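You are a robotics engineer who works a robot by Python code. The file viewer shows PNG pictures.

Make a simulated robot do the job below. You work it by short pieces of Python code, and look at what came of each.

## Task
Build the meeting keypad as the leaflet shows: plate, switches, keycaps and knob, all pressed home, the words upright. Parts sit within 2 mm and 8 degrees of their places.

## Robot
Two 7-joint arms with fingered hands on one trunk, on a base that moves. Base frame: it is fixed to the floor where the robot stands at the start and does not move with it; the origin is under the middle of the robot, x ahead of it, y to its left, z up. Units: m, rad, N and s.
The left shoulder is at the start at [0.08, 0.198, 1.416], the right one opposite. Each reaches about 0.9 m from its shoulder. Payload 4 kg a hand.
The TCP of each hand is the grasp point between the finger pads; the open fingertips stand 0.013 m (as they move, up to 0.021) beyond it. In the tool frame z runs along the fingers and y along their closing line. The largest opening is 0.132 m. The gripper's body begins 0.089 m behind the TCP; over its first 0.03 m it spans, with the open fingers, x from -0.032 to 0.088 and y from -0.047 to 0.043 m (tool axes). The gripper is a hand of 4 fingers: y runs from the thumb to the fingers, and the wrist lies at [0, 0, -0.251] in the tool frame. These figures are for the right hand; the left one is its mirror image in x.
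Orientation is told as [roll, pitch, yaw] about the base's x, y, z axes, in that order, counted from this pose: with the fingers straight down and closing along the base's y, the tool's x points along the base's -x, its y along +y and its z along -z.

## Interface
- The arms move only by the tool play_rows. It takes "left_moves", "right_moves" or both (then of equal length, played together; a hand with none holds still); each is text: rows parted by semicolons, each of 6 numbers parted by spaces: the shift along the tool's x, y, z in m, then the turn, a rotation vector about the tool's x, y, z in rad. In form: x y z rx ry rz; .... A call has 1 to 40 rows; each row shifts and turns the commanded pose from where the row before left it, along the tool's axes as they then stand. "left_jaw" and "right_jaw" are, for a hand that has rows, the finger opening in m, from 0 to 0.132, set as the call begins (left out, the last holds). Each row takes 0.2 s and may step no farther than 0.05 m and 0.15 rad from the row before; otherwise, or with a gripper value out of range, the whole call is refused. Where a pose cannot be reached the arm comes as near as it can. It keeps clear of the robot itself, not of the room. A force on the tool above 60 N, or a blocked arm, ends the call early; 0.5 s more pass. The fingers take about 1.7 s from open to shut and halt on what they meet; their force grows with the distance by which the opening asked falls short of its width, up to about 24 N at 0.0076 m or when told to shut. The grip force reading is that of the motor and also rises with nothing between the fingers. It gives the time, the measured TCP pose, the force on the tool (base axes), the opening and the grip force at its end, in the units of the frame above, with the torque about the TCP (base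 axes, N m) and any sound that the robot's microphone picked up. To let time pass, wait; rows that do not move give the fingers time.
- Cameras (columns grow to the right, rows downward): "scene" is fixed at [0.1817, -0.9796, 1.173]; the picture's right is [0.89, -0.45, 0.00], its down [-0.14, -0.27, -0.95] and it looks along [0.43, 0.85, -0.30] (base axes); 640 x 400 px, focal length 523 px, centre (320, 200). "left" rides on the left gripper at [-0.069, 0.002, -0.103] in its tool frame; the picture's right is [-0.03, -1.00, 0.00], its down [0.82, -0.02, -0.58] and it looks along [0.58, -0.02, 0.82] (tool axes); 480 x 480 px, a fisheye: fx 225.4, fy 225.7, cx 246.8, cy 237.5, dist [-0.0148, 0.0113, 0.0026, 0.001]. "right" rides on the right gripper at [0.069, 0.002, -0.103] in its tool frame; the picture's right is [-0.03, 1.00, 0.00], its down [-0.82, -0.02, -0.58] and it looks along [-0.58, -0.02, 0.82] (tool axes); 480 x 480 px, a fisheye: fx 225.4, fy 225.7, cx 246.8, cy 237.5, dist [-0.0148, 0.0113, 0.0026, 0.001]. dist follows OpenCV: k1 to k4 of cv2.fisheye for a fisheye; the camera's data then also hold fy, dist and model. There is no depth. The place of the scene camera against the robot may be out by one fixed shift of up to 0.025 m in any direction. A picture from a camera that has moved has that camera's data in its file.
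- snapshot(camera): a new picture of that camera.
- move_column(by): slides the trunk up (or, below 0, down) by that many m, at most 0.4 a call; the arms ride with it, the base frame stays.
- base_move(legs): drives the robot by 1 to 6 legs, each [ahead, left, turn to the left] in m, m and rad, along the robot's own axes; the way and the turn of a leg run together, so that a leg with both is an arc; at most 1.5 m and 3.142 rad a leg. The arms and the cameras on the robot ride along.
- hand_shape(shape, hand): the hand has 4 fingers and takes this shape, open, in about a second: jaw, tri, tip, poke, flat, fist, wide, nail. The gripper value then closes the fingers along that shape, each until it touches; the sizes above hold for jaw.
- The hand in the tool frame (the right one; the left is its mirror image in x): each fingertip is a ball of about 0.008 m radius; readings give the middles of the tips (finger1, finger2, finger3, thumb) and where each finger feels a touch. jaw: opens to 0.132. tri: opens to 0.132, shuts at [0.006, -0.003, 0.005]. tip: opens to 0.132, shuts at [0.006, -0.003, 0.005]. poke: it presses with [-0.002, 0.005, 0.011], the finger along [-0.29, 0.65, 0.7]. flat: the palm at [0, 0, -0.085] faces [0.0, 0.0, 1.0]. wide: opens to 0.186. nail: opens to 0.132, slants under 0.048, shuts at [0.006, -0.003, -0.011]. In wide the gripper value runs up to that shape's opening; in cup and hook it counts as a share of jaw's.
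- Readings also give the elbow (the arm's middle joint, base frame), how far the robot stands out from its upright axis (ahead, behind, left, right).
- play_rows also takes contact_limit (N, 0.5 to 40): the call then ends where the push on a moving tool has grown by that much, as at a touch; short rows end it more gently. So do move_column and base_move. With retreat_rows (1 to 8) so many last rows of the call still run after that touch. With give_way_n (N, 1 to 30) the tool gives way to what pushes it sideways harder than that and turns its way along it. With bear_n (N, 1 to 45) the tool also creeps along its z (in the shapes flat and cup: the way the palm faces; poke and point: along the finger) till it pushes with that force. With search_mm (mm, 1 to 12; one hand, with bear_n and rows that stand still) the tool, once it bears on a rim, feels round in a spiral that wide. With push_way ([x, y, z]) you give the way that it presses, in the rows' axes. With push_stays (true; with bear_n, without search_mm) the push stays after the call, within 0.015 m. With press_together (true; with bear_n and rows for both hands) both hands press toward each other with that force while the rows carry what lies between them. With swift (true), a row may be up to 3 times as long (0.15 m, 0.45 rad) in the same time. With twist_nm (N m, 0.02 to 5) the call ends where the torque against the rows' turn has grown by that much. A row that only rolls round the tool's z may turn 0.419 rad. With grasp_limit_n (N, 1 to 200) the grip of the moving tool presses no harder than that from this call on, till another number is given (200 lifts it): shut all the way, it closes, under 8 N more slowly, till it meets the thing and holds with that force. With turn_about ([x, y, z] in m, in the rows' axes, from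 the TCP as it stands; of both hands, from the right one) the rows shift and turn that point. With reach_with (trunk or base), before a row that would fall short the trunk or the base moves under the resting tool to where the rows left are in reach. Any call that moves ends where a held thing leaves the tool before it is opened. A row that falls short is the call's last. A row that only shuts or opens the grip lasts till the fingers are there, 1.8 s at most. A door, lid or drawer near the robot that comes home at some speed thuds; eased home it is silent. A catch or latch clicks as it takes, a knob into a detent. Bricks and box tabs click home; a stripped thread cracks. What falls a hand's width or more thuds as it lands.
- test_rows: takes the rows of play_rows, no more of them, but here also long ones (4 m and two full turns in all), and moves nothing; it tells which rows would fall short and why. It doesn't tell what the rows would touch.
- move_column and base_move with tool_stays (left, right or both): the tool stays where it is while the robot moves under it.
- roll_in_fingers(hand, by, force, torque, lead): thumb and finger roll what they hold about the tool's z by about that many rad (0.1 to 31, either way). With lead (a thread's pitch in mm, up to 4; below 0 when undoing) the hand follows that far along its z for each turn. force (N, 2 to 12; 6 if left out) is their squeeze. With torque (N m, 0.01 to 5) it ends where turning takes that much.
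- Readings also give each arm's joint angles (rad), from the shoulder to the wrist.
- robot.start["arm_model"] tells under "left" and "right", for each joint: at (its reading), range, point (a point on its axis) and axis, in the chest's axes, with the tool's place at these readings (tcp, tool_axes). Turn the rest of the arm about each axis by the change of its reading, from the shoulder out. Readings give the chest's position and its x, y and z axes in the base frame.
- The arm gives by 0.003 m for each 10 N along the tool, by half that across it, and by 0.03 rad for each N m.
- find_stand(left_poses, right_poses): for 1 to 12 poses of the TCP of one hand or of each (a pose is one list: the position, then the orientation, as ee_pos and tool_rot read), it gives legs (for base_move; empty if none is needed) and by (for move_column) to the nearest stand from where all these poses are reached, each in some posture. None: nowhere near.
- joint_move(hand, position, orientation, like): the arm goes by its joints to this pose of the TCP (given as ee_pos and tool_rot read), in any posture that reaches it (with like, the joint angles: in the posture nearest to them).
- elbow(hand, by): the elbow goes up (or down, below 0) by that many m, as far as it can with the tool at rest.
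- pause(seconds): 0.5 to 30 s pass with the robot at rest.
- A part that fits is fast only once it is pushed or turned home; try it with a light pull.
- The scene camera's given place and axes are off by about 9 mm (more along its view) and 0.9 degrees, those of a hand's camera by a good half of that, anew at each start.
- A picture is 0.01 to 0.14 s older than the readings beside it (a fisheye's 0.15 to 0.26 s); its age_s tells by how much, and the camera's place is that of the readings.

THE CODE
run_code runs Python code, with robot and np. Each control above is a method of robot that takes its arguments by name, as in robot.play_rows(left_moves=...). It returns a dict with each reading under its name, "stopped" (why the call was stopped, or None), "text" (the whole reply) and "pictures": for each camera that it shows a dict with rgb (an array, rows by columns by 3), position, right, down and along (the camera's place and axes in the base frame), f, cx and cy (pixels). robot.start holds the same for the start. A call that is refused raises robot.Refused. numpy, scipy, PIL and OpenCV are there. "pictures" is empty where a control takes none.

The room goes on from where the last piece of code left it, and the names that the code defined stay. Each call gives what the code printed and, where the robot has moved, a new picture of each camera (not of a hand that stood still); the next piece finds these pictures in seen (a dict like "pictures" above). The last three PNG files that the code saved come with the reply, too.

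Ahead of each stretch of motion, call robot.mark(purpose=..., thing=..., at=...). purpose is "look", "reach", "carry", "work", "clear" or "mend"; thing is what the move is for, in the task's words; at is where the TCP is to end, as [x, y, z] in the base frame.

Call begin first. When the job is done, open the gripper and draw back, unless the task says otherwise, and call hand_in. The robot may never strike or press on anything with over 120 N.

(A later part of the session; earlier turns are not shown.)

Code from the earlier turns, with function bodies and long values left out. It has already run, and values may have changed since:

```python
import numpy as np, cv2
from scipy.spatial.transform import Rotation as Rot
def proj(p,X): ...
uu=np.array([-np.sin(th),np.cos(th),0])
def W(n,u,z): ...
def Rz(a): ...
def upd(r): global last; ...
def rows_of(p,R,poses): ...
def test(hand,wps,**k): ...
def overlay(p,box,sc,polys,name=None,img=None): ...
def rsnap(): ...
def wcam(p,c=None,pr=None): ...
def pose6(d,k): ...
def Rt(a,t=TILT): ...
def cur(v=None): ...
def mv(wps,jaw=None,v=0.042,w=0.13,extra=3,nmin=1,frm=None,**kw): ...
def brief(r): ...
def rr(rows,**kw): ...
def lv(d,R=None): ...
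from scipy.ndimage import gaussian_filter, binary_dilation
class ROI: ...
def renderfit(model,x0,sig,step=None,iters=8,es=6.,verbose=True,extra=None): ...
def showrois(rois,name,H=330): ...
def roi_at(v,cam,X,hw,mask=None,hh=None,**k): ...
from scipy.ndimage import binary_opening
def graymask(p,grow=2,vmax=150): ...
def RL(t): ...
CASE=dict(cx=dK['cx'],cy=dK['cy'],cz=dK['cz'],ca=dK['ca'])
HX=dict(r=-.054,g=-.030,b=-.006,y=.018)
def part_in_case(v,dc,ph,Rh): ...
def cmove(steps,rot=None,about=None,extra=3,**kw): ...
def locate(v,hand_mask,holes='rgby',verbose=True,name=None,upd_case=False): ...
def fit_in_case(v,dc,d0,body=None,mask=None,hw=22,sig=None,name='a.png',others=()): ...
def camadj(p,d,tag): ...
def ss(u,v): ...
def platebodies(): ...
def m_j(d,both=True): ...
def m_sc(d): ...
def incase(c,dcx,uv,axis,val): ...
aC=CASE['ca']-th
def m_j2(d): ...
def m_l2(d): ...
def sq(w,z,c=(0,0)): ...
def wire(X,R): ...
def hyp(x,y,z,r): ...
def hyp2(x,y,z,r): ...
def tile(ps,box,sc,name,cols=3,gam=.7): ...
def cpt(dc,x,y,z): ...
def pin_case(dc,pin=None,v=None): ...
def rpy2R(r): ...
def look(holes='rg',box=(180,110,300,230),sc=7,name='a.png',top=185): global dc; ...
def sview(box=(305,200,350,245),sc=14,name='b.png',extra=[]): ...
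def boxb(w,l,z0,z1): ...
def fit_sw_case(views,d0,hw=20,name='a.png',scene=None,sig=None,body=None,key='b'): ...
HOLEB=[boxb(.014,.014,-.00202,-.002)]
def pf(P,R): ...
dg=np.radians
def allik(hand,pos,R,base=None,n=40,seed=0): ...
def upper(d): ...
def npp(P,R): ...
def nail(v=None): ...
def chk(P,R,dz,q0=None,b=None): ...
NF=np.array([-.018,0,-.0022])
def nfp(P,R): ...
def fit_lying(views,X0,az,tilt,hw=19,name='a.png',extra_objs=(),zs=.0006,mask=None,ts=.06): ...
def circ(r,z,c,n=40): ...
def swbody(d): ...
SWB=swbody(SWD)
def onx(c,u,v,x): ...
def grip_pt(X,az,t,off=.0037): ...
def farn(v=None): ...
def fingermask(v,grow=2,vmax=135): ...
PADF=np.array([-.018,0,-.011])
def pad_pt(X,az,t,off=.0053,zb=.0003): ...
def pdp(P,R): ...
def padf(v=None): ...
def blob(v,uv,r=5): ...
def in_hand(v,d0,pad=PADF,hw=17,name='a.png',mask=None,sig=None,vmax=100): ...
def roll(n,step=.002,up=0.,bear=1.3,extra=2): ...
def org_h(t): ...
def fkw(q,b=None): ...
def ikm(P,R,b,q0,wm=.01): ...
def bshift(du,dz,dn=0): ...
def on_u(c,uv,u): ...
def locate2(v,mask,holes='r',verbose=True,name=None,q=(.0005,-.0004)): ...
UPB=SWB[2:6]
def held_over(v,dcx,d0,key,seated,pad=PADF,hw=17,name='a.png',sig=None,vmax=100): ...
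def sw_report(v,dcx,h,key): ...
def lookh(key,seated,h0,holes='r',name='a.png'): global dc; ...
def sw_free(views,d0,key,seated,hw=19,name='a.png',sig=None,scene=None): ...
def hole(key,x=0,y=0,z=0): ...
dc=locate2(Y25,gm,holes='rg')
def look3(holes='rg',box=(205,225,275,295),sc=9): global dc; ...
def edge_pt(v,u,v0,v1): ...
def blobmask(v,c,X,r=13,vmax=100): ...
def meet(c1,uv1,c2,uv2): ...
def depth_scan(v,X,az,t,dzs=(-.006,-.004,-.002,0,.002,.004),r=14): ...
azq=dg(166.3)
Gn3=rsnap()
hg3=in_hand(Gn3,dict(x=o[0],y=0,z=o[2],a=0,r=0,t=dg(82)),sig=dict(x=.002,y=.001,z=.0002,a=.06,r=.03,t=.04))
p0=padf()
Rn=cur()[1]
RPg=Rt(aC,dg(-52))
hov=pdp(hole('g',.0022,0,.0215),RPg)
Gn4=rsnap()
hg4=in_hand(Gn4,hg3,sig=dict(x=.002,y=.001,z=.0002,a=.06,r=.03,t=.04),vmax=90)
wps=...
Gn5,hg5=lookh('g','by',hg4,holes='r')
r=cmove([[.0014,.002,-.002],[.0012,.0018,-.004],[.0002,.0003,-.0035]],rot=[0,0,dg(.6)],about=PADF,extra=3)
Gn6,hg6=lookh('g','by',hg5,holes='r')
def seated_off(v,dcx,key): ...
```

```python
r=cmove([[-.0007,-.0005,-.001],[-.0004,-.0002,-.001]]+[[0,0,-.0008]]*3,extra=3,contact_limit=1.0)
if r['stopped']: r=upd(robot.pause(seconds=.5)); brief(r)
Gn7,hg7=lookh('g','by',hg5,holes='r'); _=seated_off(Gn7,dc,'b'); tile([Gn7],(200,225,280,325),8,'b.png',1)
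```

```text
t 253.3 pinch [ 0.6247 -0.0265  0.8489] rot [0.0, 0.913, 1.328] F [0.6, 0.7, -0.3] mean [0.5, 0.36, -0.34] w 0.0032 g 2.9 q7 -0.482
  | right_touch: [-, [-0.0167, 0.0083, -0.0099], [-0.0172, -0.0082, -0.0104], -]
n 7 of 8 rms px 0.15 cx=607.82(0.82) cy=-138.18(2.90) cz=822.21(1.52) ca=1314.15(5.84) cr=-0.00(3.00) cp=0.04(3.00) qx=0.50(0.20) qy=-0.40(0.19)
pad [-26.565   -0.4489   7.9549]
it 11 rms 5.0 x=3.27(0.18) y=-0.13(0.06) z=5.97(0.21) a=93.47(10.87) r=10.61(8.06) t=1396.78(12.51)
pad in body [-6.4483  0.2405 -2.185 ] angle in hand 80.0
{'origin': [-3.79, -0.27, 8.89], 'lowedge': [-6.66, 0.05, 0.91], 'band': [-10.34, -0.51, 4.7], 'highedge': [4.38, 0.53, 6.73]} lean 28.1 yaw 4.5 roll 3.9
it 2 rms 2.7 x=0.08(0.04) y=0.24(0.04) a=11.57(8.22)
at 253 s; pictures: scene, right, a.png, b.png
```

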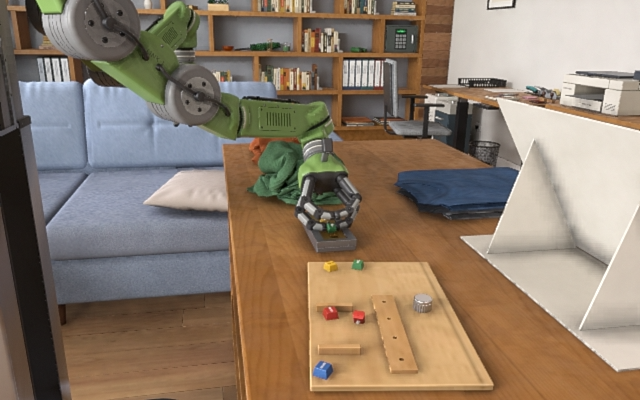

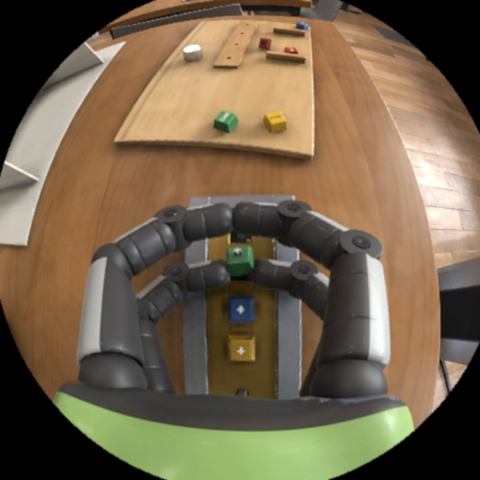

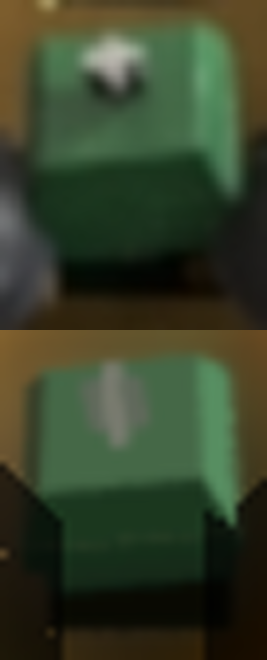

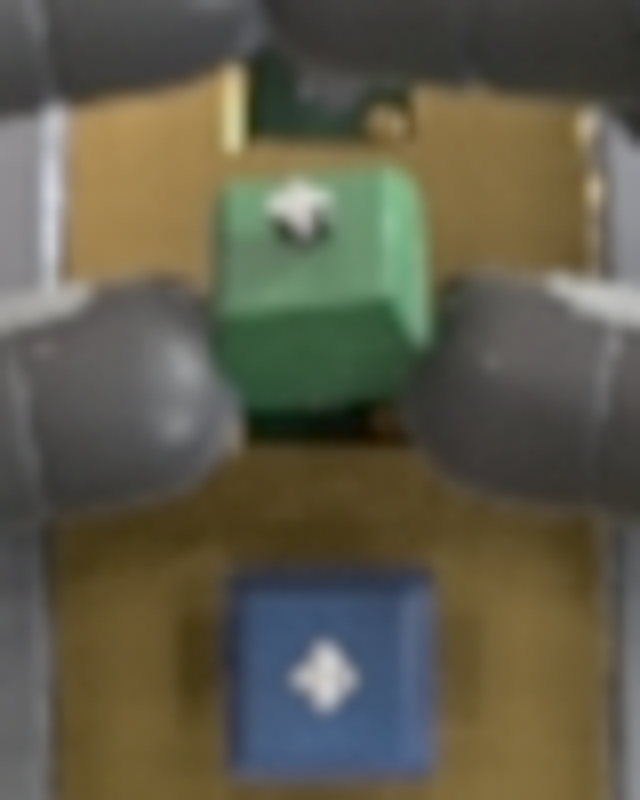

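```python
Gn8=rsnap(); tile([Gn6,Gn7,Gn8],(210,235,270,295),8,'b.png',3)
for z0 in (.0035,.0045,.006):
    h=held_over(Gn8,dc,dict(hg7,z=z0,x=hg7['x']+(.006-z0)*.85),'g','by',sig=dict(x=.002,y=.001,z=.0001,a=.1,r=.1,t=.1)); sw_report(Gn8,dc,h,'g'); print(h['_cost'])
cs_=sview(box=(308,205,353,245),name='c.png')
```

```text
it 2 rms 5.7 x=5.34(0.10) y=-0.01(0.06) z=3.52(0.09) a=105.32(10.69) r=5.14(7.64) t=1415.88(11.25)
pad in body [-4.2983  0.5727 -4.7092] angle in hand 81.1
{'origin': [-3.12, -0.14, 12.03], 'lowedge': [-5.85, 0.28, 4.0], 'band': [-9.59, -0.33, 7.72], 'highedge': [5.09, 0.7, 10.04]} lean 29.3 yaw 4.7 roll 4.6
325.1468310085292
it 1 rms 5.7 x=4.56(0.10) y=-0.11(0.06) z=4.50(0.09) a=96.75(10.81) r=9.29(7.06) t=1396.92(10.74)
pad in body [-5.2168  0.3734 -3.7017] angle in hand 80.0
{'origin': [-3.41, -0.25, 10.81], 'lowedge': [-6.28, 0.09, 2.83], 'band': [-9.96, -0.47, 6.62], 'highedge': [4.76, 0.57, 8.66]} lean 28.2 yaw 4.6 roll 4.1
320.1113204848414
it 3 rms 5.6 x=3.37(0.10) y=-0.10(0.06) z=6.01(0.09) a=107.47(11.28) r=5.60(7.23) t=1390.60(10.68)
pad in body [-6.5097  0.2927 -2.2351] angle in hand 79.7
{'origin': [-3.88, -0.25, 8.95], 'lowedge': [-6.81, 0.16, 0.99], 'band': [-10.45, -0.46, 4.81], 'highedge': [4.28, 0.62, 6.75]} lean 27.9 yaw 4.8 roll 4.7
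317.53268018045736
at 253 s; pictures: b.png, a.png, c.png
```

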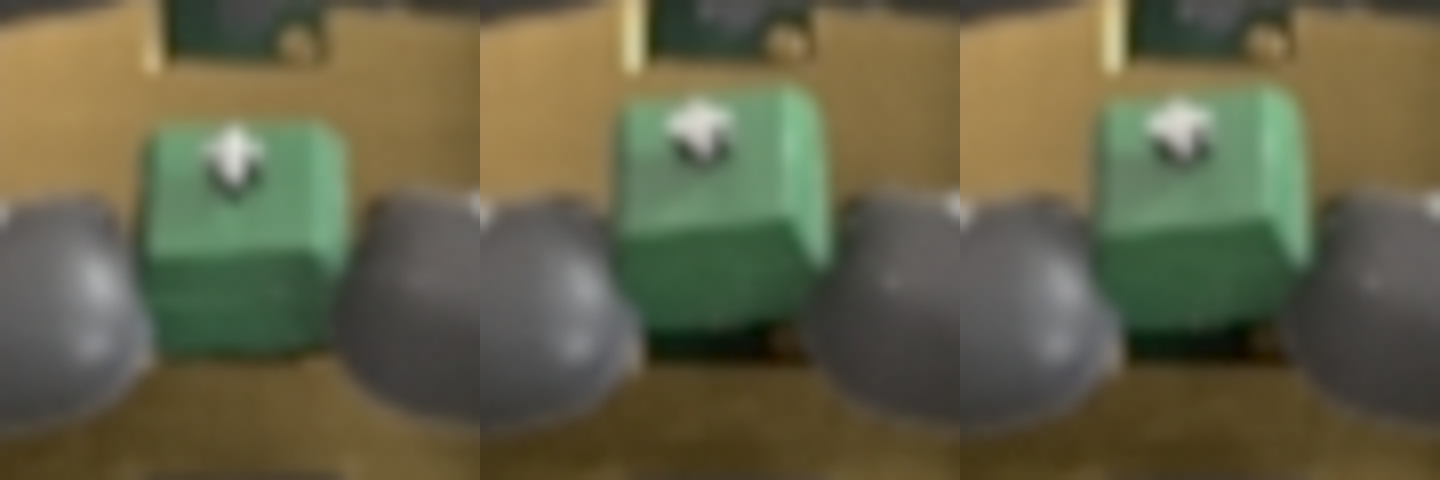

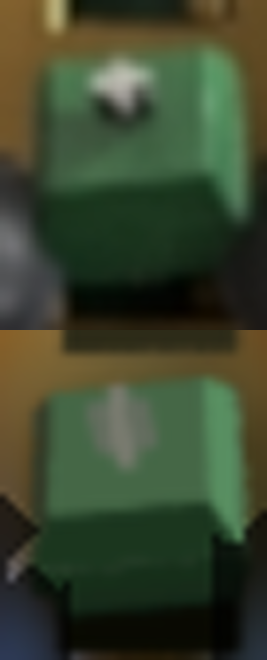

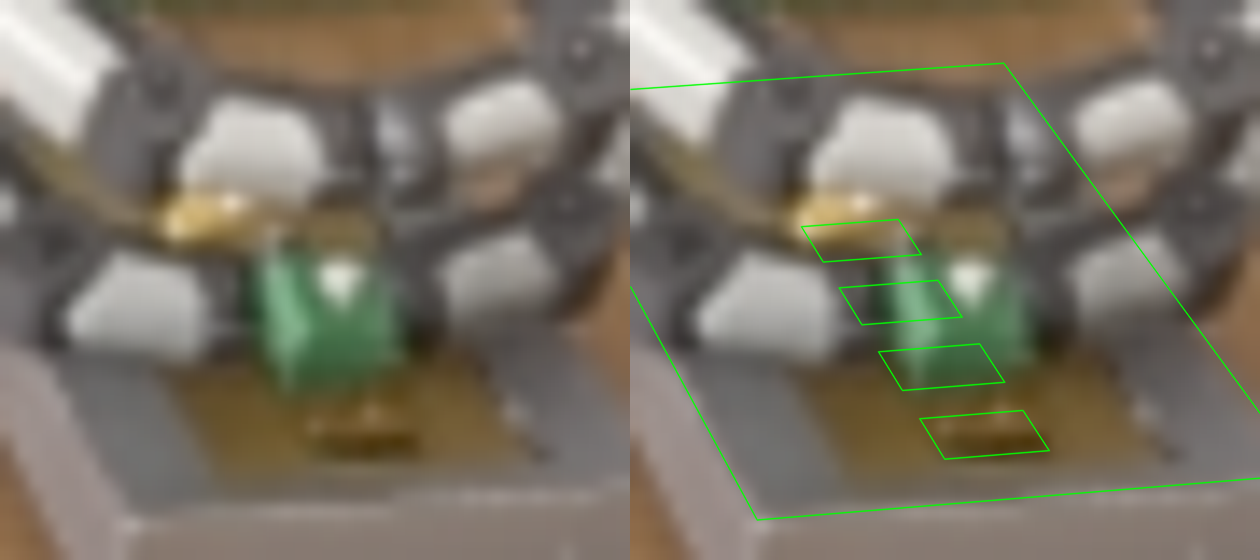

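```python
pS,RS=pose6(CASE,'c')
def stem_scene(c,uv0):
    im=c['rgb'].astype(float).min(-1); u0,v0=int(round(uv0[0])),int(round(uv0[1])); sub=im[v0-2:v0+3,u0-2:u0+3]; w=np.clip(sub-.6*sub.max(),0,None); yy,xx=np.mgrid[-2:3,-2:3]; return np.array([u0+(w*xx).sum()/w.sum(),v0+(w*yy).sum()/w.sum()])
uvs=stem_scene(cs_,(331.8,224.6)); print(uvs)
for z0 in (.0035,.0045,.006):
    h=held_over(Gn8,dc,dict(hg7,z=z0,x=hg7['x']+(.006-z0)*.85),'g','by',sig=dict(x=.002,y=.001,z=.0001,a=.1,r=.1,t=.1)); X,Rr=part_in_case(Gn8,dc,h['X'],h['R'])
    print(z0,proj(cs_,pS+RS@(X+Rr@[0,0,.0095])))
# reference: blue's stem, seen earlier at its known height
print('ref model',proj(cs_,pS+RS@[HX['b']+.0005,-.0004,-.00135+.0095]),' seen about',(305+315/14-.5,200+302/14-.5))
```

```text
[331.6827 224.4624]
it 2 rms 5.7 x=5.34(0.10) y=-0.01(0.06) z=3.52(0.09) a=105.32(10.69) r=5.14(7.64) t=1415.88(11.25)
pad in body [-4.2983  0.5727 -4.7092] angle in hand 81.1
0.0035 [331.5964 221.8845]
it 1 rms 5.7 x=4.56(0.10) y=-0.11(0.06) z=4.50(0.09) a=96.75(10.81) r=9.29(7.06) t=1396.92(10.74)
pad in body [-5.2168  0.3734 -3.7017] angle in hand 80.0
0.0045 [331.6137 222.4794]
it 3 rms 5.6 x=3.37(0.10) y=-0.10(0.06) z=6.01(0.09) a=107.47(11.28) r=5.60(7.23) t=1390.60(10.68)
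pad in body [-6.5097  0.2927 -2.2351] angle in hand 79.7
0.006 [331.7076 223.4795]
ref model [327.0025 221.0489]  seen about (327.0, 221.07142857142858)
at 253 s; pictures: a.png
```

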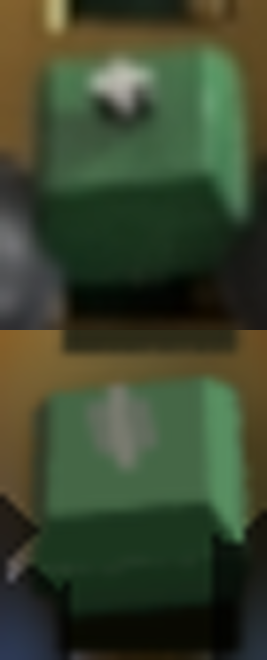

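```python
r=cmove([[.0011,0,0],[.0010,0,0]],rot=[0,0,dg(-4)],about=PADF+np.array([.003,0,.008]),extra=1)
Gn9=rsnap()
robot.mark(purpose='clear',thing='green switch',at=list(map(float,cur()[0])))
r=rr([lv([0,0,.0006])]+[[0,0,0]]*3,right_jaw=.018); print(r['right_fingertips'])
Gn10=rsnap(); tile([Gn8,Gn9,Gn10],(205,225,275,305),7,'b.png',3)
cs_=sview(box=(308,205,353,245),name='c.png')
```

```text
t 254.1 pinch [ 0.6219 -0.0233  0.8489] rot [0.0, 0.909, 1.26] F [0.2, -0.2, 0.1] mean None w 0.0031 g 2.8 q7 -0.449
  | right_touch: [-, [-0.0168, 0.0067, -0.0097], [-0.0174, -0.0074, -0.0106], -]
t 255.7 pinch [ 0.6211 -0.0247  0.8492] rot [-0.002, 0.909, 1.26] F [-0.4, 0.3, -0.2] mean [0.26, 0.22, 0.18] w 0.0174 g 0.0 q7 -0.457
[[0.0173, 0.0165, -0.0113], [-0.0176, 0.0165, -0.0118], [-0.0188, -0.0173, -0.0099], [0.0184, -0.0175, -0.0112]]
at 256 s; pictures: scene, right, b.png, c.png
```

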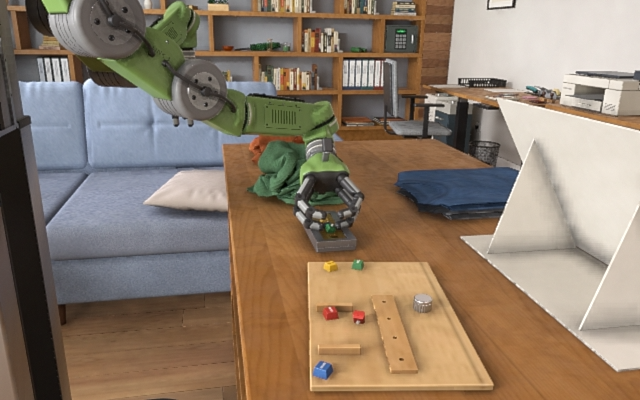

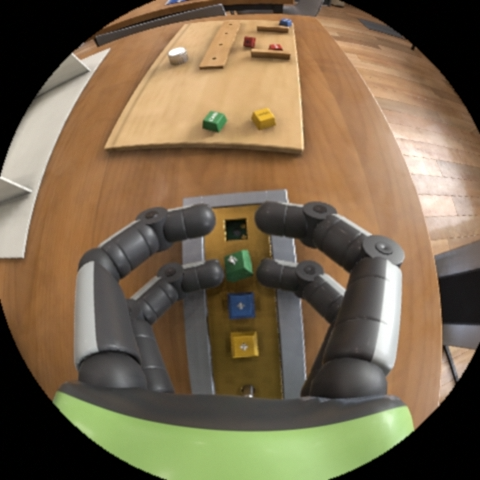

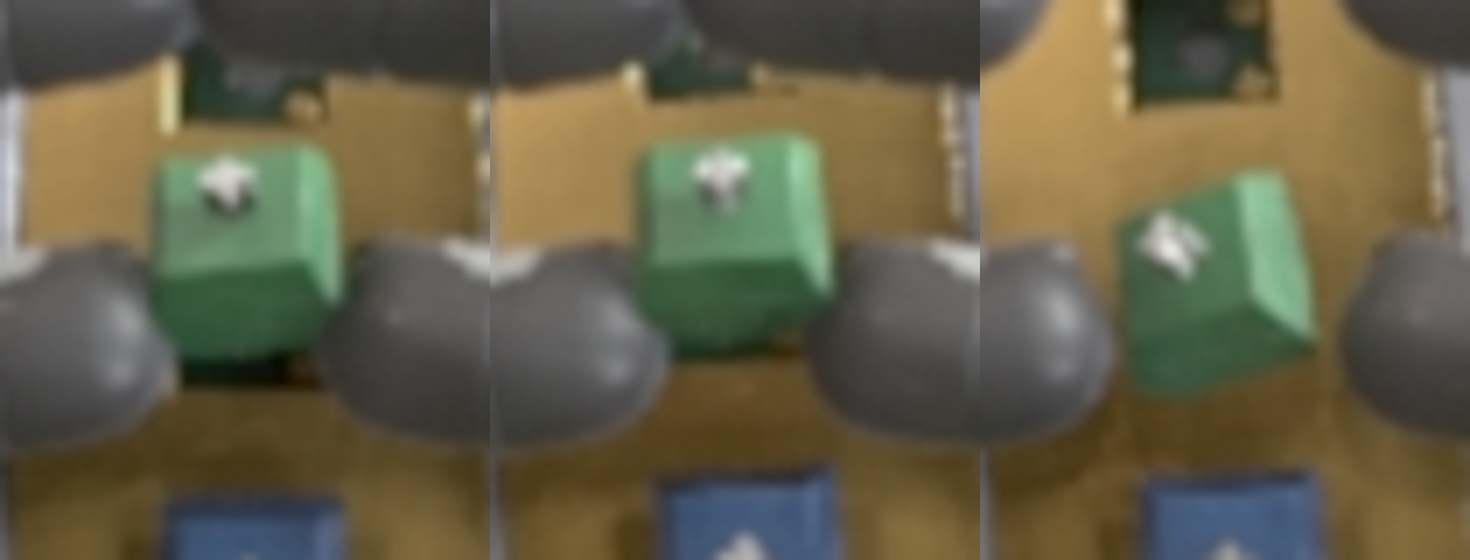

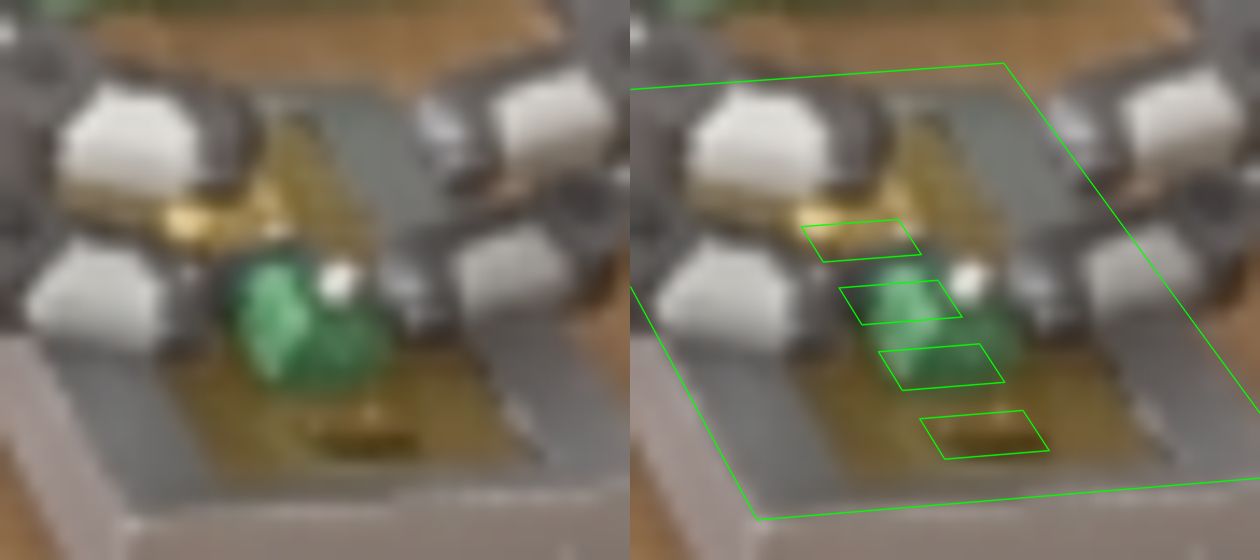

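```python
gm=graymask(Gn10,4,vmax=112); gm[:196]=True; gm[300:385,190:300]=True
dc=locate2(Gn10,gm,holes='r'); _=seated_off(Gn10,dc,'b')
dg10=sw_free([(Gn10,dc)],dict(x=-.001,y=0,z=.005,a=dg(8),r=dg(15),t=-dg(18)),'g','by',scene=cs_,sig=dict(x=.002,y=.002,z=.0015,a=.15,r=.2,t=.2))
def corners(d):
    X=np.array([d['x'],d['y'],d['z']]); Rl=Rz(d['a'])@Rot.from_rotvec([d['r'],d['t'],0]).as_matrix()
    for nm,w,z in (('bottom',6.25,-5.75),('chamfer',6.9,-4.3),('band',7.75,-.65),('top',5.7,5.8)):
        print(nm,[((X+Rl@np.array([a*w,b*w,z])*1e-3)*1e3).round(1).tolist() for a,b in ((-1,-1),(-1,1),(1,1),(1,-1))])
corners(dg10)
```

```text
n 20 of 20 rms px 0.14 cx=607.56(0.27) cy=-138.35(0.32) cz=821.13(0.84) ca=1318.29(2.92) cr=-0.14(2.96) cp=-0.14(2.97) qx=0.51(0.16) qy=-0.40(0.17)
it 3 rms 2.3 x=0.03(0.05) y=0.09(0.05) a=-10.13(7.18)
it 5 rms 3.5 x=0.20(0.08) y=0.06(0.06) z=5.25(0.18) a=139.64(7.22) r=312.17(9.08) t=-372.57(11.86)
low [-3.8, 1.6, -2.1] high [7.8, 2.5, 2.4] band [-6.8, -0.3, 1.9] top [-1.6, -2.0, 10.4] stem [-2.9, -3.4, 14.1] deg a,r,t [  8.   17.9 -21.3]
bottom [[-2.6, -4.2, -3.9], [-5.0, 7.4, -0.2], [6.6, 8.4, 4.3], [9.0, -3.3, 0.5]]
chamfer [[-3.6, -5.4, -3.1], [-6.2, 7.5, 1.1], [6.7, 8.5, 6.0], [9.3, -4.4, 1.9]]
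band [[-5.4, -7.5, -0.4], [-8.3, 7.0, 4.2], [6.1, 8.1, 9.8], [9.1, -6.4, 5.1]]
top [[-5.8, -7.7, 6.6], [-8.0, 3.0, 10.1], [2.6, 3.8, 14.1], [4.8, -6.9, 10.7]]
at 256 s; pictures: a.png
```

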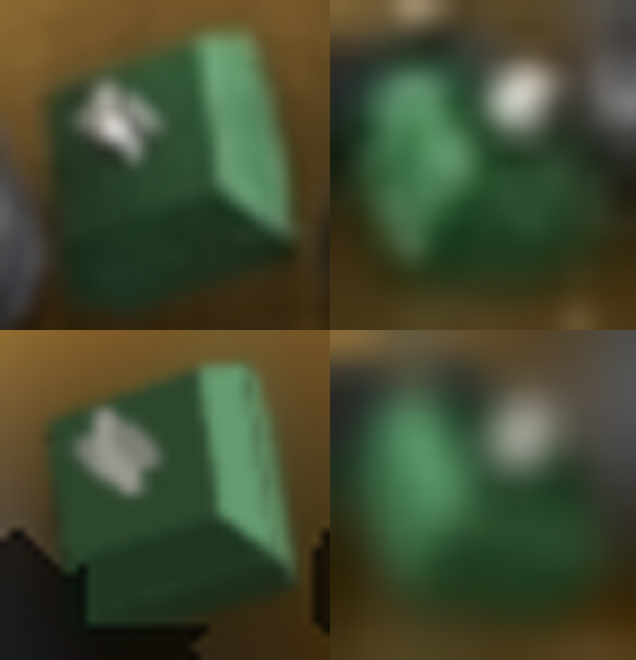

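```python
R4=Rt(aC,dg(-4)); p0=padf(Gn10)
tgt=nfp(hole('g',.0005,.0003,.0017),R4)
robot.mark(purpose='mend',thing='green switch',at=list(map(float,tgt[0])))
r=mv([pdp(p0+[0,0,.004],Rt(aC-dg(2),dg(-44))),pdp(hole('g',.0015,.0003,.0135),Rt(aC,dg(-14))),tgt],jaw=.022,w=.12,frm=cur(Gn10)); print(r['right_fingertips'])
Gn11=look3(holes='r',box=(195,215,285,305)); 
dg11=sw_free([(Gn11,dc)],dg10,'g','by',sig=dict(x=.001,y=.001,z=.0005,a=.05,r=.05,t=.05),name='b.png')
```

```text
t 258.2 pinch [ 0.6251 -0.0297  0.8199] rot [0.006, 0.074, 1.326] F [0.0, 0.5, 0.1] mean [-0.18, -0.13, -0.23] w 0.0207 g 0.0 q7 -0.66
[[0.0177, 0.0187, -0.0116], [-0.0183, 0.0184, -0.0108], [-0.0186, -0.0195, -0.0108], [0.018, -0.0197, -0.0105]]
n 40 of 40 rms px 0.26 cx=608.07(0.08) cy=-137.11(0.15) cz=823.36(0.23) ca=1321.90(1.55) cr=-0.69(2.92) cp=-0.37(2.73) qx=0.26(0.12) qy=-0.20(0.15)
far nail [-29.173   -0.6982   1.097 ] near nail [-65.0738  -0.8511   3.7625]
it 2 rms 2.6 x=1.18(0.22) y=-0.00(0.08) z=5.12(0.26) a=143.89(10.61) r=311.45(11.64) t=-350.78(14.14)
low [-3.0, 1.5, -2.1] high [8.7, 2.5, 2.1] band [-5.9, -0.4, 1.9] top [-0.5, -2.0, 10.3] stem [-1.7, -3.5, 14.0] deg a,r,t [  8.2  17.8 -20.1]
at 258 s; pictures: scene, right, a.png, b.png
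```

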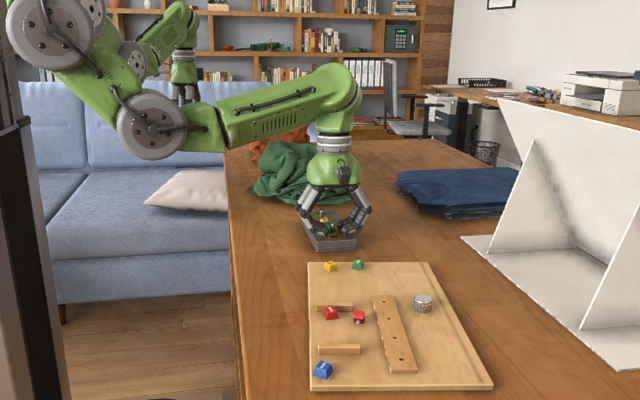

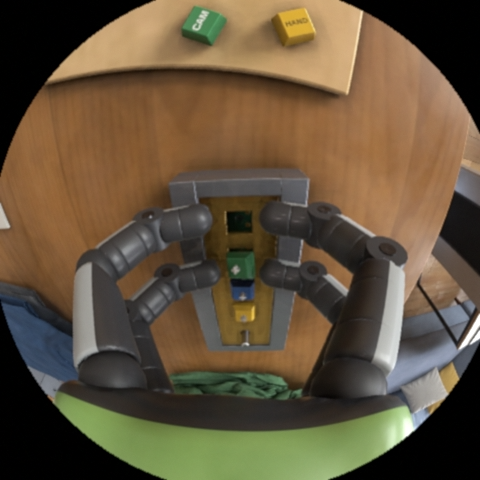

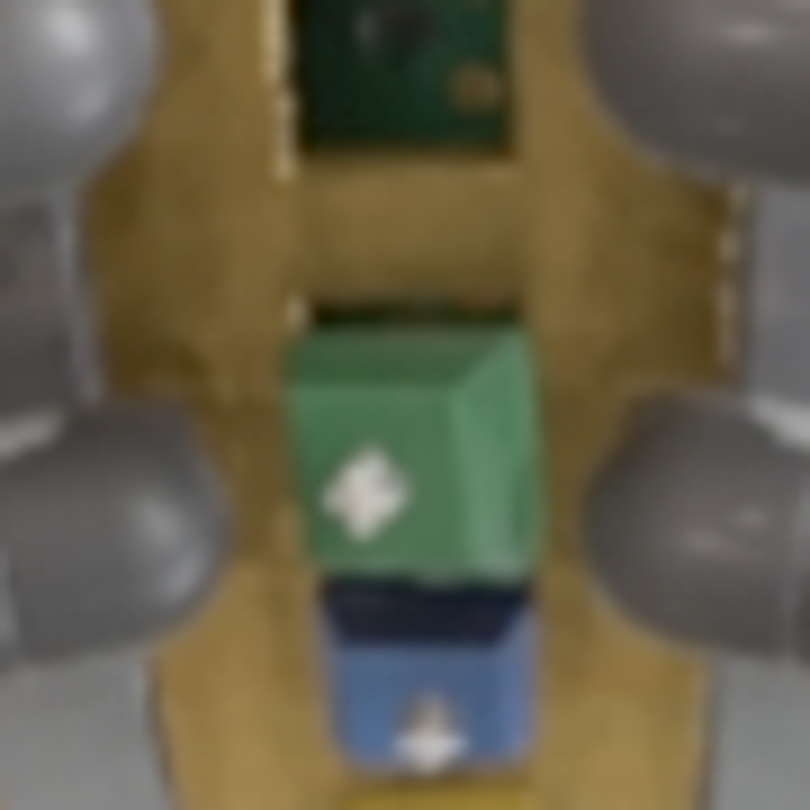

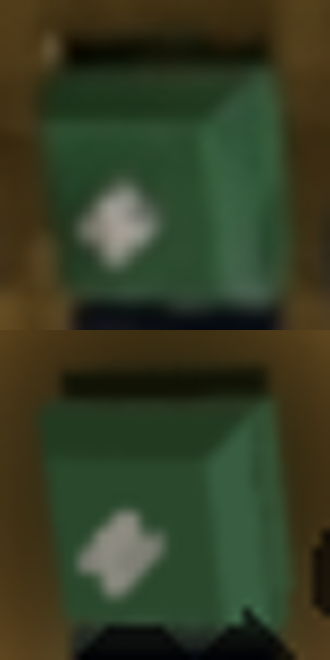

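```python
r=cmove([[0,.0005,-.0004]],about=NF,extra=8,right_jaw=0.0,grasp_limit_n=4); print(r['right_fingertips'])
Gn12=look3(holes='r',box=(195,215,285,305))
dg12=sw_free([(Gn12,dc)],dict(dg11,r=.1,a=.05),'g','by',sig=dict(x=.002,y=.001,z=.0008,a=.1,r=.2,t=.2),name='b.png'); corners(dg12)
```

```text
t 261.2 pinch [ 0.6247 -0.031   0.8187] rot [0.006, 0.074, 1.326] F [0.1, -0.2, 0.2] mean [0.3, -0.13, 0.26] w 0.0036 g 4.7 q7 -0.658
  | right_touch: [-, [-0.0188, 0.008, -0.0095], [-0.0179, -0.0077, -0.0076], -]
[[0.0182, 0.0049, -0.0108], [-0.018, 0.0138, -0.0112], [-0.0182, -0.0134, -0.0109], [0.0182, -0.0078, -0.0106]]
n 25 of 25 rms px 0.29 cx=607.83(0.77) cy=-137.05(2.91) cz=823.48(0.24) ca=1321.82(4.73) cr=0.00(3.00) cp=1.10(2.96) qx=0.50(0.20) qy=-0.40(0.20)
far nail [-30.3972  -0.4356  -0.3233] near nail [-66.3     -0.6248   2.3134]
it 4 rms 3.0 x=0.87(0.35) y=0.11(0.18) z=4.55(0.38) a=192.36(18.06) r=257.35(22.00) t=-395.55(18.13)
low [-3.0, 1.1, -3.0] high [8.5, 2.7, 1.8] band [-6.0, -0.7, 1.0] top [-1.0, -1.7, 9.7] stem [-2.4, -3.1, 13.5] deg a,r,t [ 11.   14.7 -22.7]
bottom [[-1.5, -4.7, -4.5], [-4.4, 7.0, -1.4], [7.0, 8.6, 3.4], [9.9, -3.2, 0.3]]
chamfer [[-2.4, -5.9, -3.6], [-5.7, 7.1, -0.2], [7.0, 8.8, 5.1], [10.2, -4.1, 1.6]]
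band [[-4.2, -8.0, -0.9], [-7.8, 6.6, 2.9], [6.4, 8.6, 8.8], [10.0, -6.0, 5.0]]
top [[-4.9, -7.8, 6.1], [-7.6, 2.9, 9.0], [2.9, 4.4, 13.3], [5.5, -6.4, 10.5]]
at 261 s; pictures: scene, right, a.png, b.png
```

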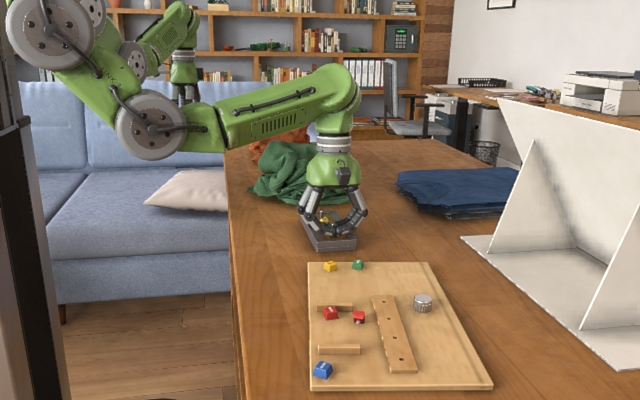

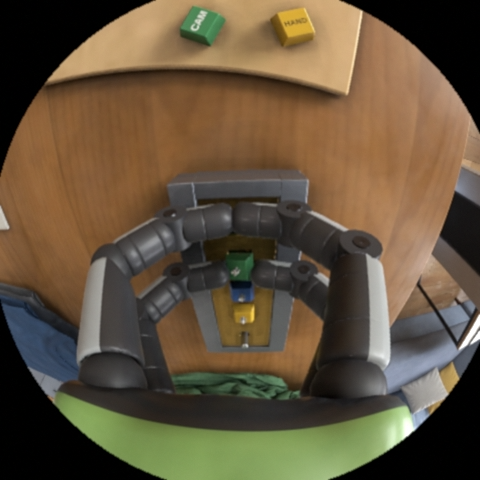

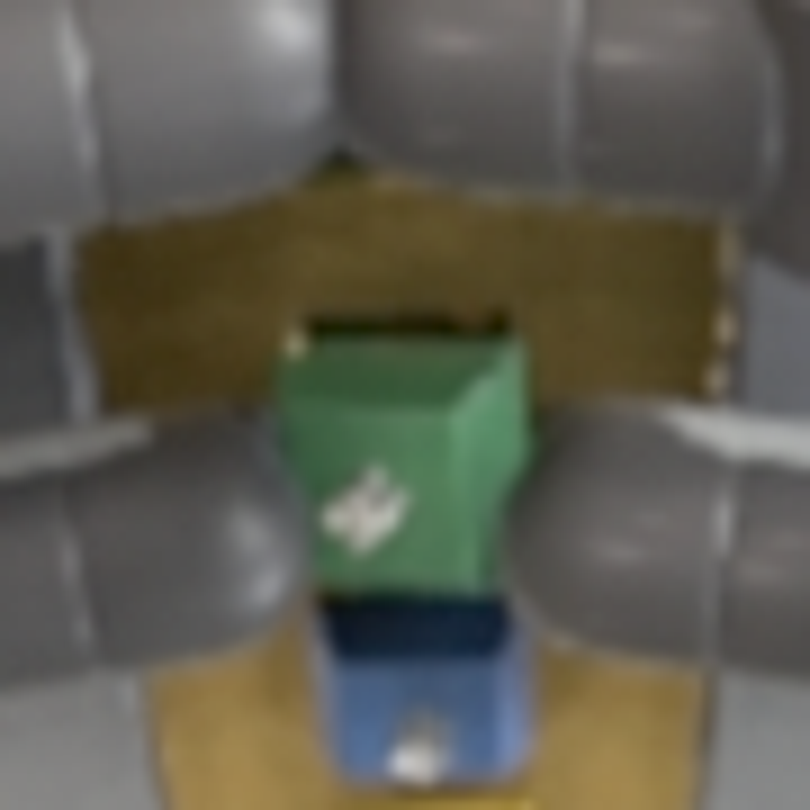

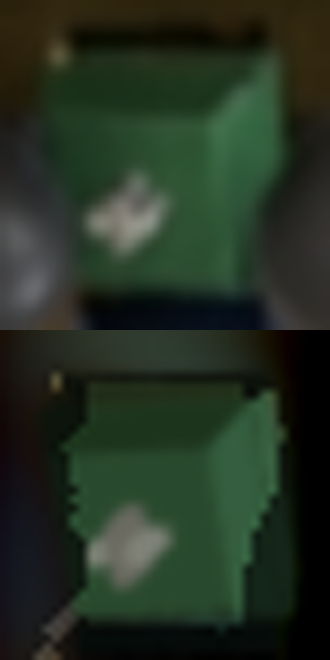

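```python
dc=dict(dc,cx=.60807,cy=-.13711,cz=.8234,ca=1.322,qx=.0003,qy=-.0002)
P,R=cur(Gn12); pq,Rq=pose6(dc,'c')
Rnow=Rz(dg(9.5))@Rot.from_rotvec([dg(16),dg(-21.5),0]).as_matrix(); Rtar=Rot.from_rotvec([dg(8),dg(-2),0]).as_matrix()
Q=Rq@Rtar@Rnow.T@Rq.T; o0=hole('g',.0008,.0,-.002+.0048); o1=hole('g',0,-.0007,-.002+.0064)
Rh=Q@R; Ph=o1+Q@(P-o0)
Lh=Rq.T@Rh; print('hand y axis',Lh[:,1].round(3),'z axis',Lh[:,2].round(3))
for nm,pt in (('pad+',[-.018,.0138,-.011]),('pad-',[-.018,-.0134,-.011]),('joint+',[-.018,.035,-.018]),('joint-',[-.018,-.035,-.018]),('nail+',[-.023,.009,-.0022]),('nail-',[-.023,-.009,-.0022])): print(nm,(Rq.T@(Ph+Rh@pt-pq)*1e3).round(1))
```

```text
hand y axis [ 0.109  0.977 -0.181] z axis [-0.397 -0.124 -0.909]
pad+ [-27.1  13.5   7.5]
pad- [-30.1 -13.1  12.4]
joint+ [-22.   35.1  10.1]
joint- [-29.7 -33.3  22.7]
nail+ [-26.6   6.9  -1.5]
nail- [-28.5 -10.7   1.8]
at 261 s; pictures: none, as the robot has not moved
```

```python
o1=hole('g',0,-.0007,-.002+.0070); poses=[]
for f,up in ((.2,.0014),(.5,.0012),(.8,.0006),(1,0)):
    Qf=Rot.from_rotvec(Rot.from_matrix(Q).as_rotvec()*f).as_matrix(); poses.append((o0+(o1-o0)*f+[0,0,up]+Qf@(P-o0),Qf@R))
robot.mark(purpose='mend',thing='green switch',at=list(map(float,poses[-1][0])))
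r=rr(rows_of(P,R,poses)+[np.zeros(6)]*2); print(r['right_fingertips'])
Gn13=rsnap(); gm=graymask(Gn13,4,vmax=112); gm[:196]=True; gm[300:385,196:292]=True
dc=locate2(Gn13,gm,holes='r',name='a.png'); _=seated_off(Gn13,dc,'y'); tile([Gn13],(195,215,285,305),9,'a.png',1)
cs_=sview(box=(308,205,353,245),name='c.png')
dg13=sw_free([(Gn13,dc)],dict(x=0,y=-.0007,z=.007,a=0,r=dg(8),t=0),'g','by',sig=dict(x=.002,y=.002,z=.001,a=.1,r=.15,t=.15),name='b.png'); corners(dg13)
```

```text
t 262.5 pinch [ 0.6183 -0.0317  0.8326] rot [-0.199, 0.38, 1.137] F [0.5, -0.4, -0.3] mean [-0.37, 0.29, 0.05] w 0.0035 g 3.6 q7 -0.354
  | right_touch: [-, [-0.0191, 0.0076, -0.0089], [-0.0185, -0.008, -0.0075], -]
[[0.0182, 0.0049, -0.0108], [-0.018, 0.0138, -0.0112], [-0.0182, -0.0134, -0.0109], [0.0182, -0.0078, -0.0106]]
n 26 of 26 rms px 0.10 cx=606.87(0.24) cy=-138.27(0.12) cz=823.03(0.57) ca=1324.81(3.04) cr=0.03(3.00) cp=0.04(2.94) qx=0.50(0.20) qy=-0.40(0.20)
it 2 rms 3.7 x=0.23(0.09) y=-0.06(0.07) a=27.82(10.09)
it 7 rms 2.9 x=0.77(0.21) y=1.51(0.22) z=6.24(0.35) a=-12.18(22.79) r=285.22(28.36) t=135.73(25.75)
low [-6.2, 3.1, 1.6] high [6.2, 3.2, -0.1] band [-7.0, 1.6, 6.7] top [1.5, -0.1, 11.8] stem [2.1, -1.3, 15.7] deg a,r,t [-0.7 16.3  7.8]
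bottom [[-6.4, -2.9, -0.1], [-6.0, 9.1, 3.4], [6.4, 9.2, 1.7], [6.0, -2.8, -1.8]]
chamfer [[-6.8, -3.9, 1.1], [-6.4, 9.3, 5.0], [7.3, 9.4, 3.2], [6.8, -3.8, -0.7]]
band [[-7.2, -5.8, 4.5], [-6.8, 9.1, 8.8], [8.6, 9.2, 6.8], [8.1, -5.7, 2.4]]
top [[-4.3, -5.6, 10.9], [-4.0, 5.3, 14.1], [7.3, 5.4, 12.6], [7.0, -5.6, 9.4]]
at 263 s; pictures: scene, right, a.png, c.png, b.png
```

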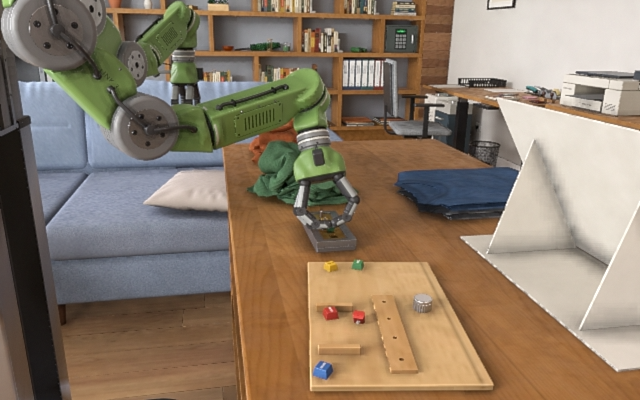

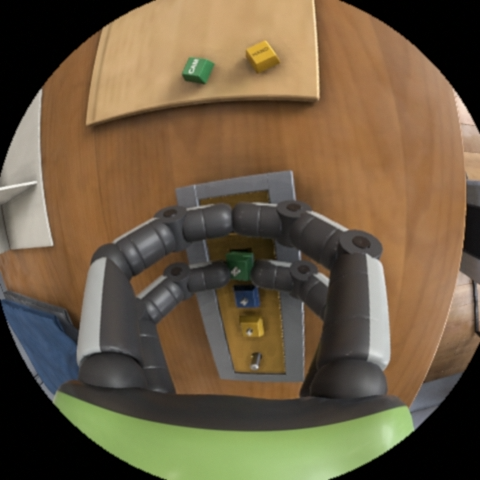

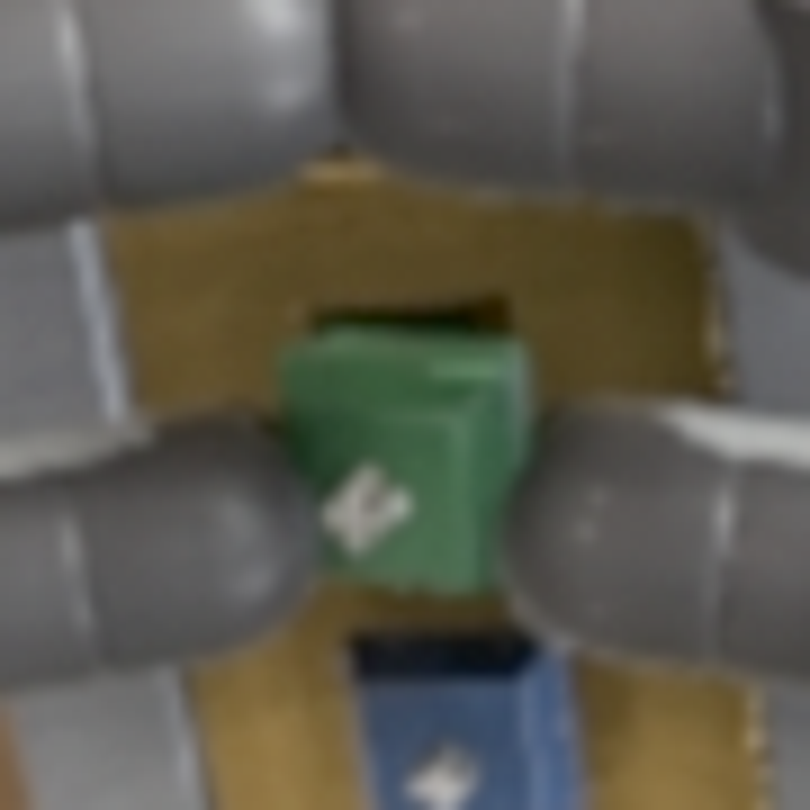

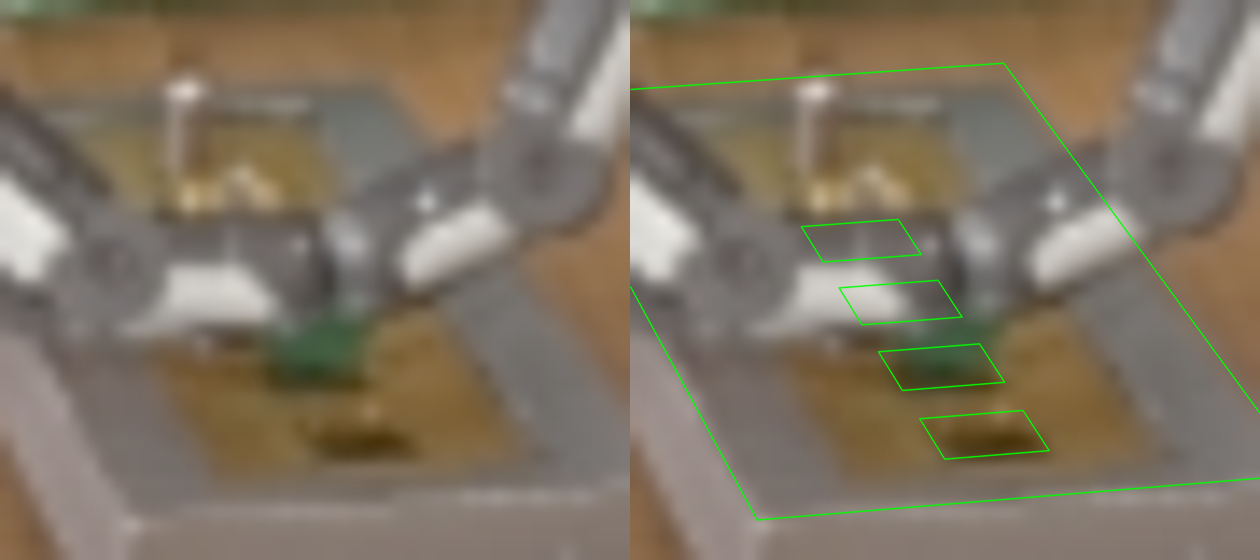

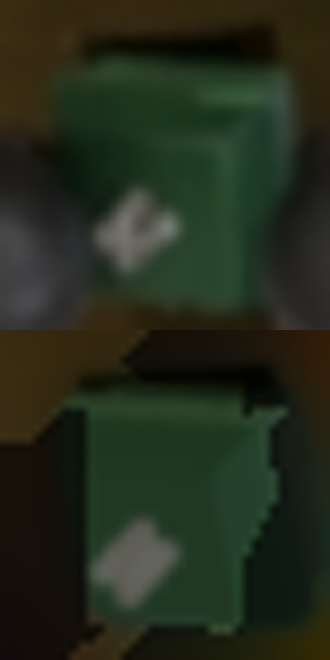

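```python
def fingers(v,grow=1):
    im=gaussian_filter(v['rgb'].astype(float),(.6,.6,0)); mx=im.max(-1); sat=(mx-im.min(-1))/np.maximum(mx,1)
    g=(sat<.2)&(mx>22)
    return ~binary_dilation(binary_opening(g,iterations=4),iterations=grow)
def sw_free(views,d0,key,seated,hw=19,name='a.png',sig=None,scene=None):
    items=[]
    for v,dcx in views:
        c=wcam(v,None,cur(v)); p,Rq=pose6(dcx,'c'); o=p+Rq@[HX[key]+dcx['qx'],dcx['qy'],-.002]
        items.append((roi_at(v,c,o+[0,0,d0['z']],hw,fingers(v,2),blur=.62,hh=hw+3),c,o,Rq))
    if scene is not None:
        p,Rq=pose6(CASE,'c'); o=p+Rq@[HX[key]+.0005,-.0004,-.002]; uv=proj(scene,o+[0,0,d0['z']]); items.append((ROI(scene,(uv[0]-6,uv[1]-7,uv[0]+7,uv[1]+7),None,blur=.8),scene,o,Rq))
    def pose_(d): return np.array([d['x'],d['y'],d['z']]),Rz(d['a'])@Rot.from_rotvec([d['r'],d['t'],0]).as_matrix()
    def model(d):
        X,Rl=pose_(d); out=[]
        for roi,c,o,Rq in items:
            bg=[(HOLEB,o+Rq@[HX[k]-HX[key],0,.002],Rq) for k in 'rgby' if k not in seated and abs(HX[k]-HX[key])<.03]+[(UPB,o+Rq@[HX[k]-HX[key],0,.00065],Rq) for k in seated if abs(HX[k]-HX[key])<.03]
            out.append((roi,c,[(SWB,o+Rq@X,Rq@Rl)]+bg))
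        return out
    d=renderfit(model,{k:d0[k] for k in 'xyzart'},sig or dict(x=.002,y=.001,z=.001,a=.05,r=.08,t=.2),iters=12); showrois([i[0] for i in items],name)
    print('deg a,r,t',np.degrees([d['a'],d['r'],d['t']]).round(1)); corners(d); return d
def hole_edges_fix(v,dcx,key):
    return dcx
print(pin_case(dc,PADF,Gn13))
dg13=sw_free([(Gn13,dc)],dict(x=0,y=0,z=.007,a=0,r=dg(8),t=0),'g','by',sig=dict(x=.002,y=.002,z=.0007,a=.1,r=.15,t=.15),name='b.png')
c_=wcam(Gn13,None,cur(Gn13)); p_,R_q=pose6(dc,'c')
overlay(c_,(215,230,275,320),10,[(sq(.014,-.002,(HX[k]+dc['qx'],dc['qy']))@R_q.T+p_,(0,255,255)) for k in 'rg']+[(sq(.0114,.00445,(HX['b']+dc['qx'],dc['qy']))@R_q.T+p_,(255,0,255))],name='a.png',img=(np.clip(Gn13['rgb']/180.,0,1)**.6*255).astype(np.uint8))
```

```text
[-26.7652   1.0994  10.7649]
it 8 rms 2.2 x=0.61(0.14) y=0.50(0.18) z=6.84(0.30) a=-35.97(15.63) r=505.76(29.35) t=-257.66(27.51)
deg a,r,t [ -2.1  29.  -14.8]
bottom [[-3.7, -1.7, -2.5], [-4.1, 9.3, 3.5], [7.9, 8.1, 6.5], [8.3, -2.9, 0.5]]
chamfer [[-4.7, -2.9, -1.8], [-5.1, 9.2, 4.8], [8.2, 7.9, 8.2], [8.6, -4.2, 1.6]]
band [[-6.4, -5.2, 0.7], [-6.9, 8.4, 8.1], [8.0, 6.8, 11.9], [8.5, -6.8, 4.5]]
top [[-6.2, -6.7, 7.6], [-6.6, 3.3, 13.1], [4.4, 2.2, 15.9], [4.8, -7.8, 10.4]]
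at 263 s; pictures: b.png, a.png
```

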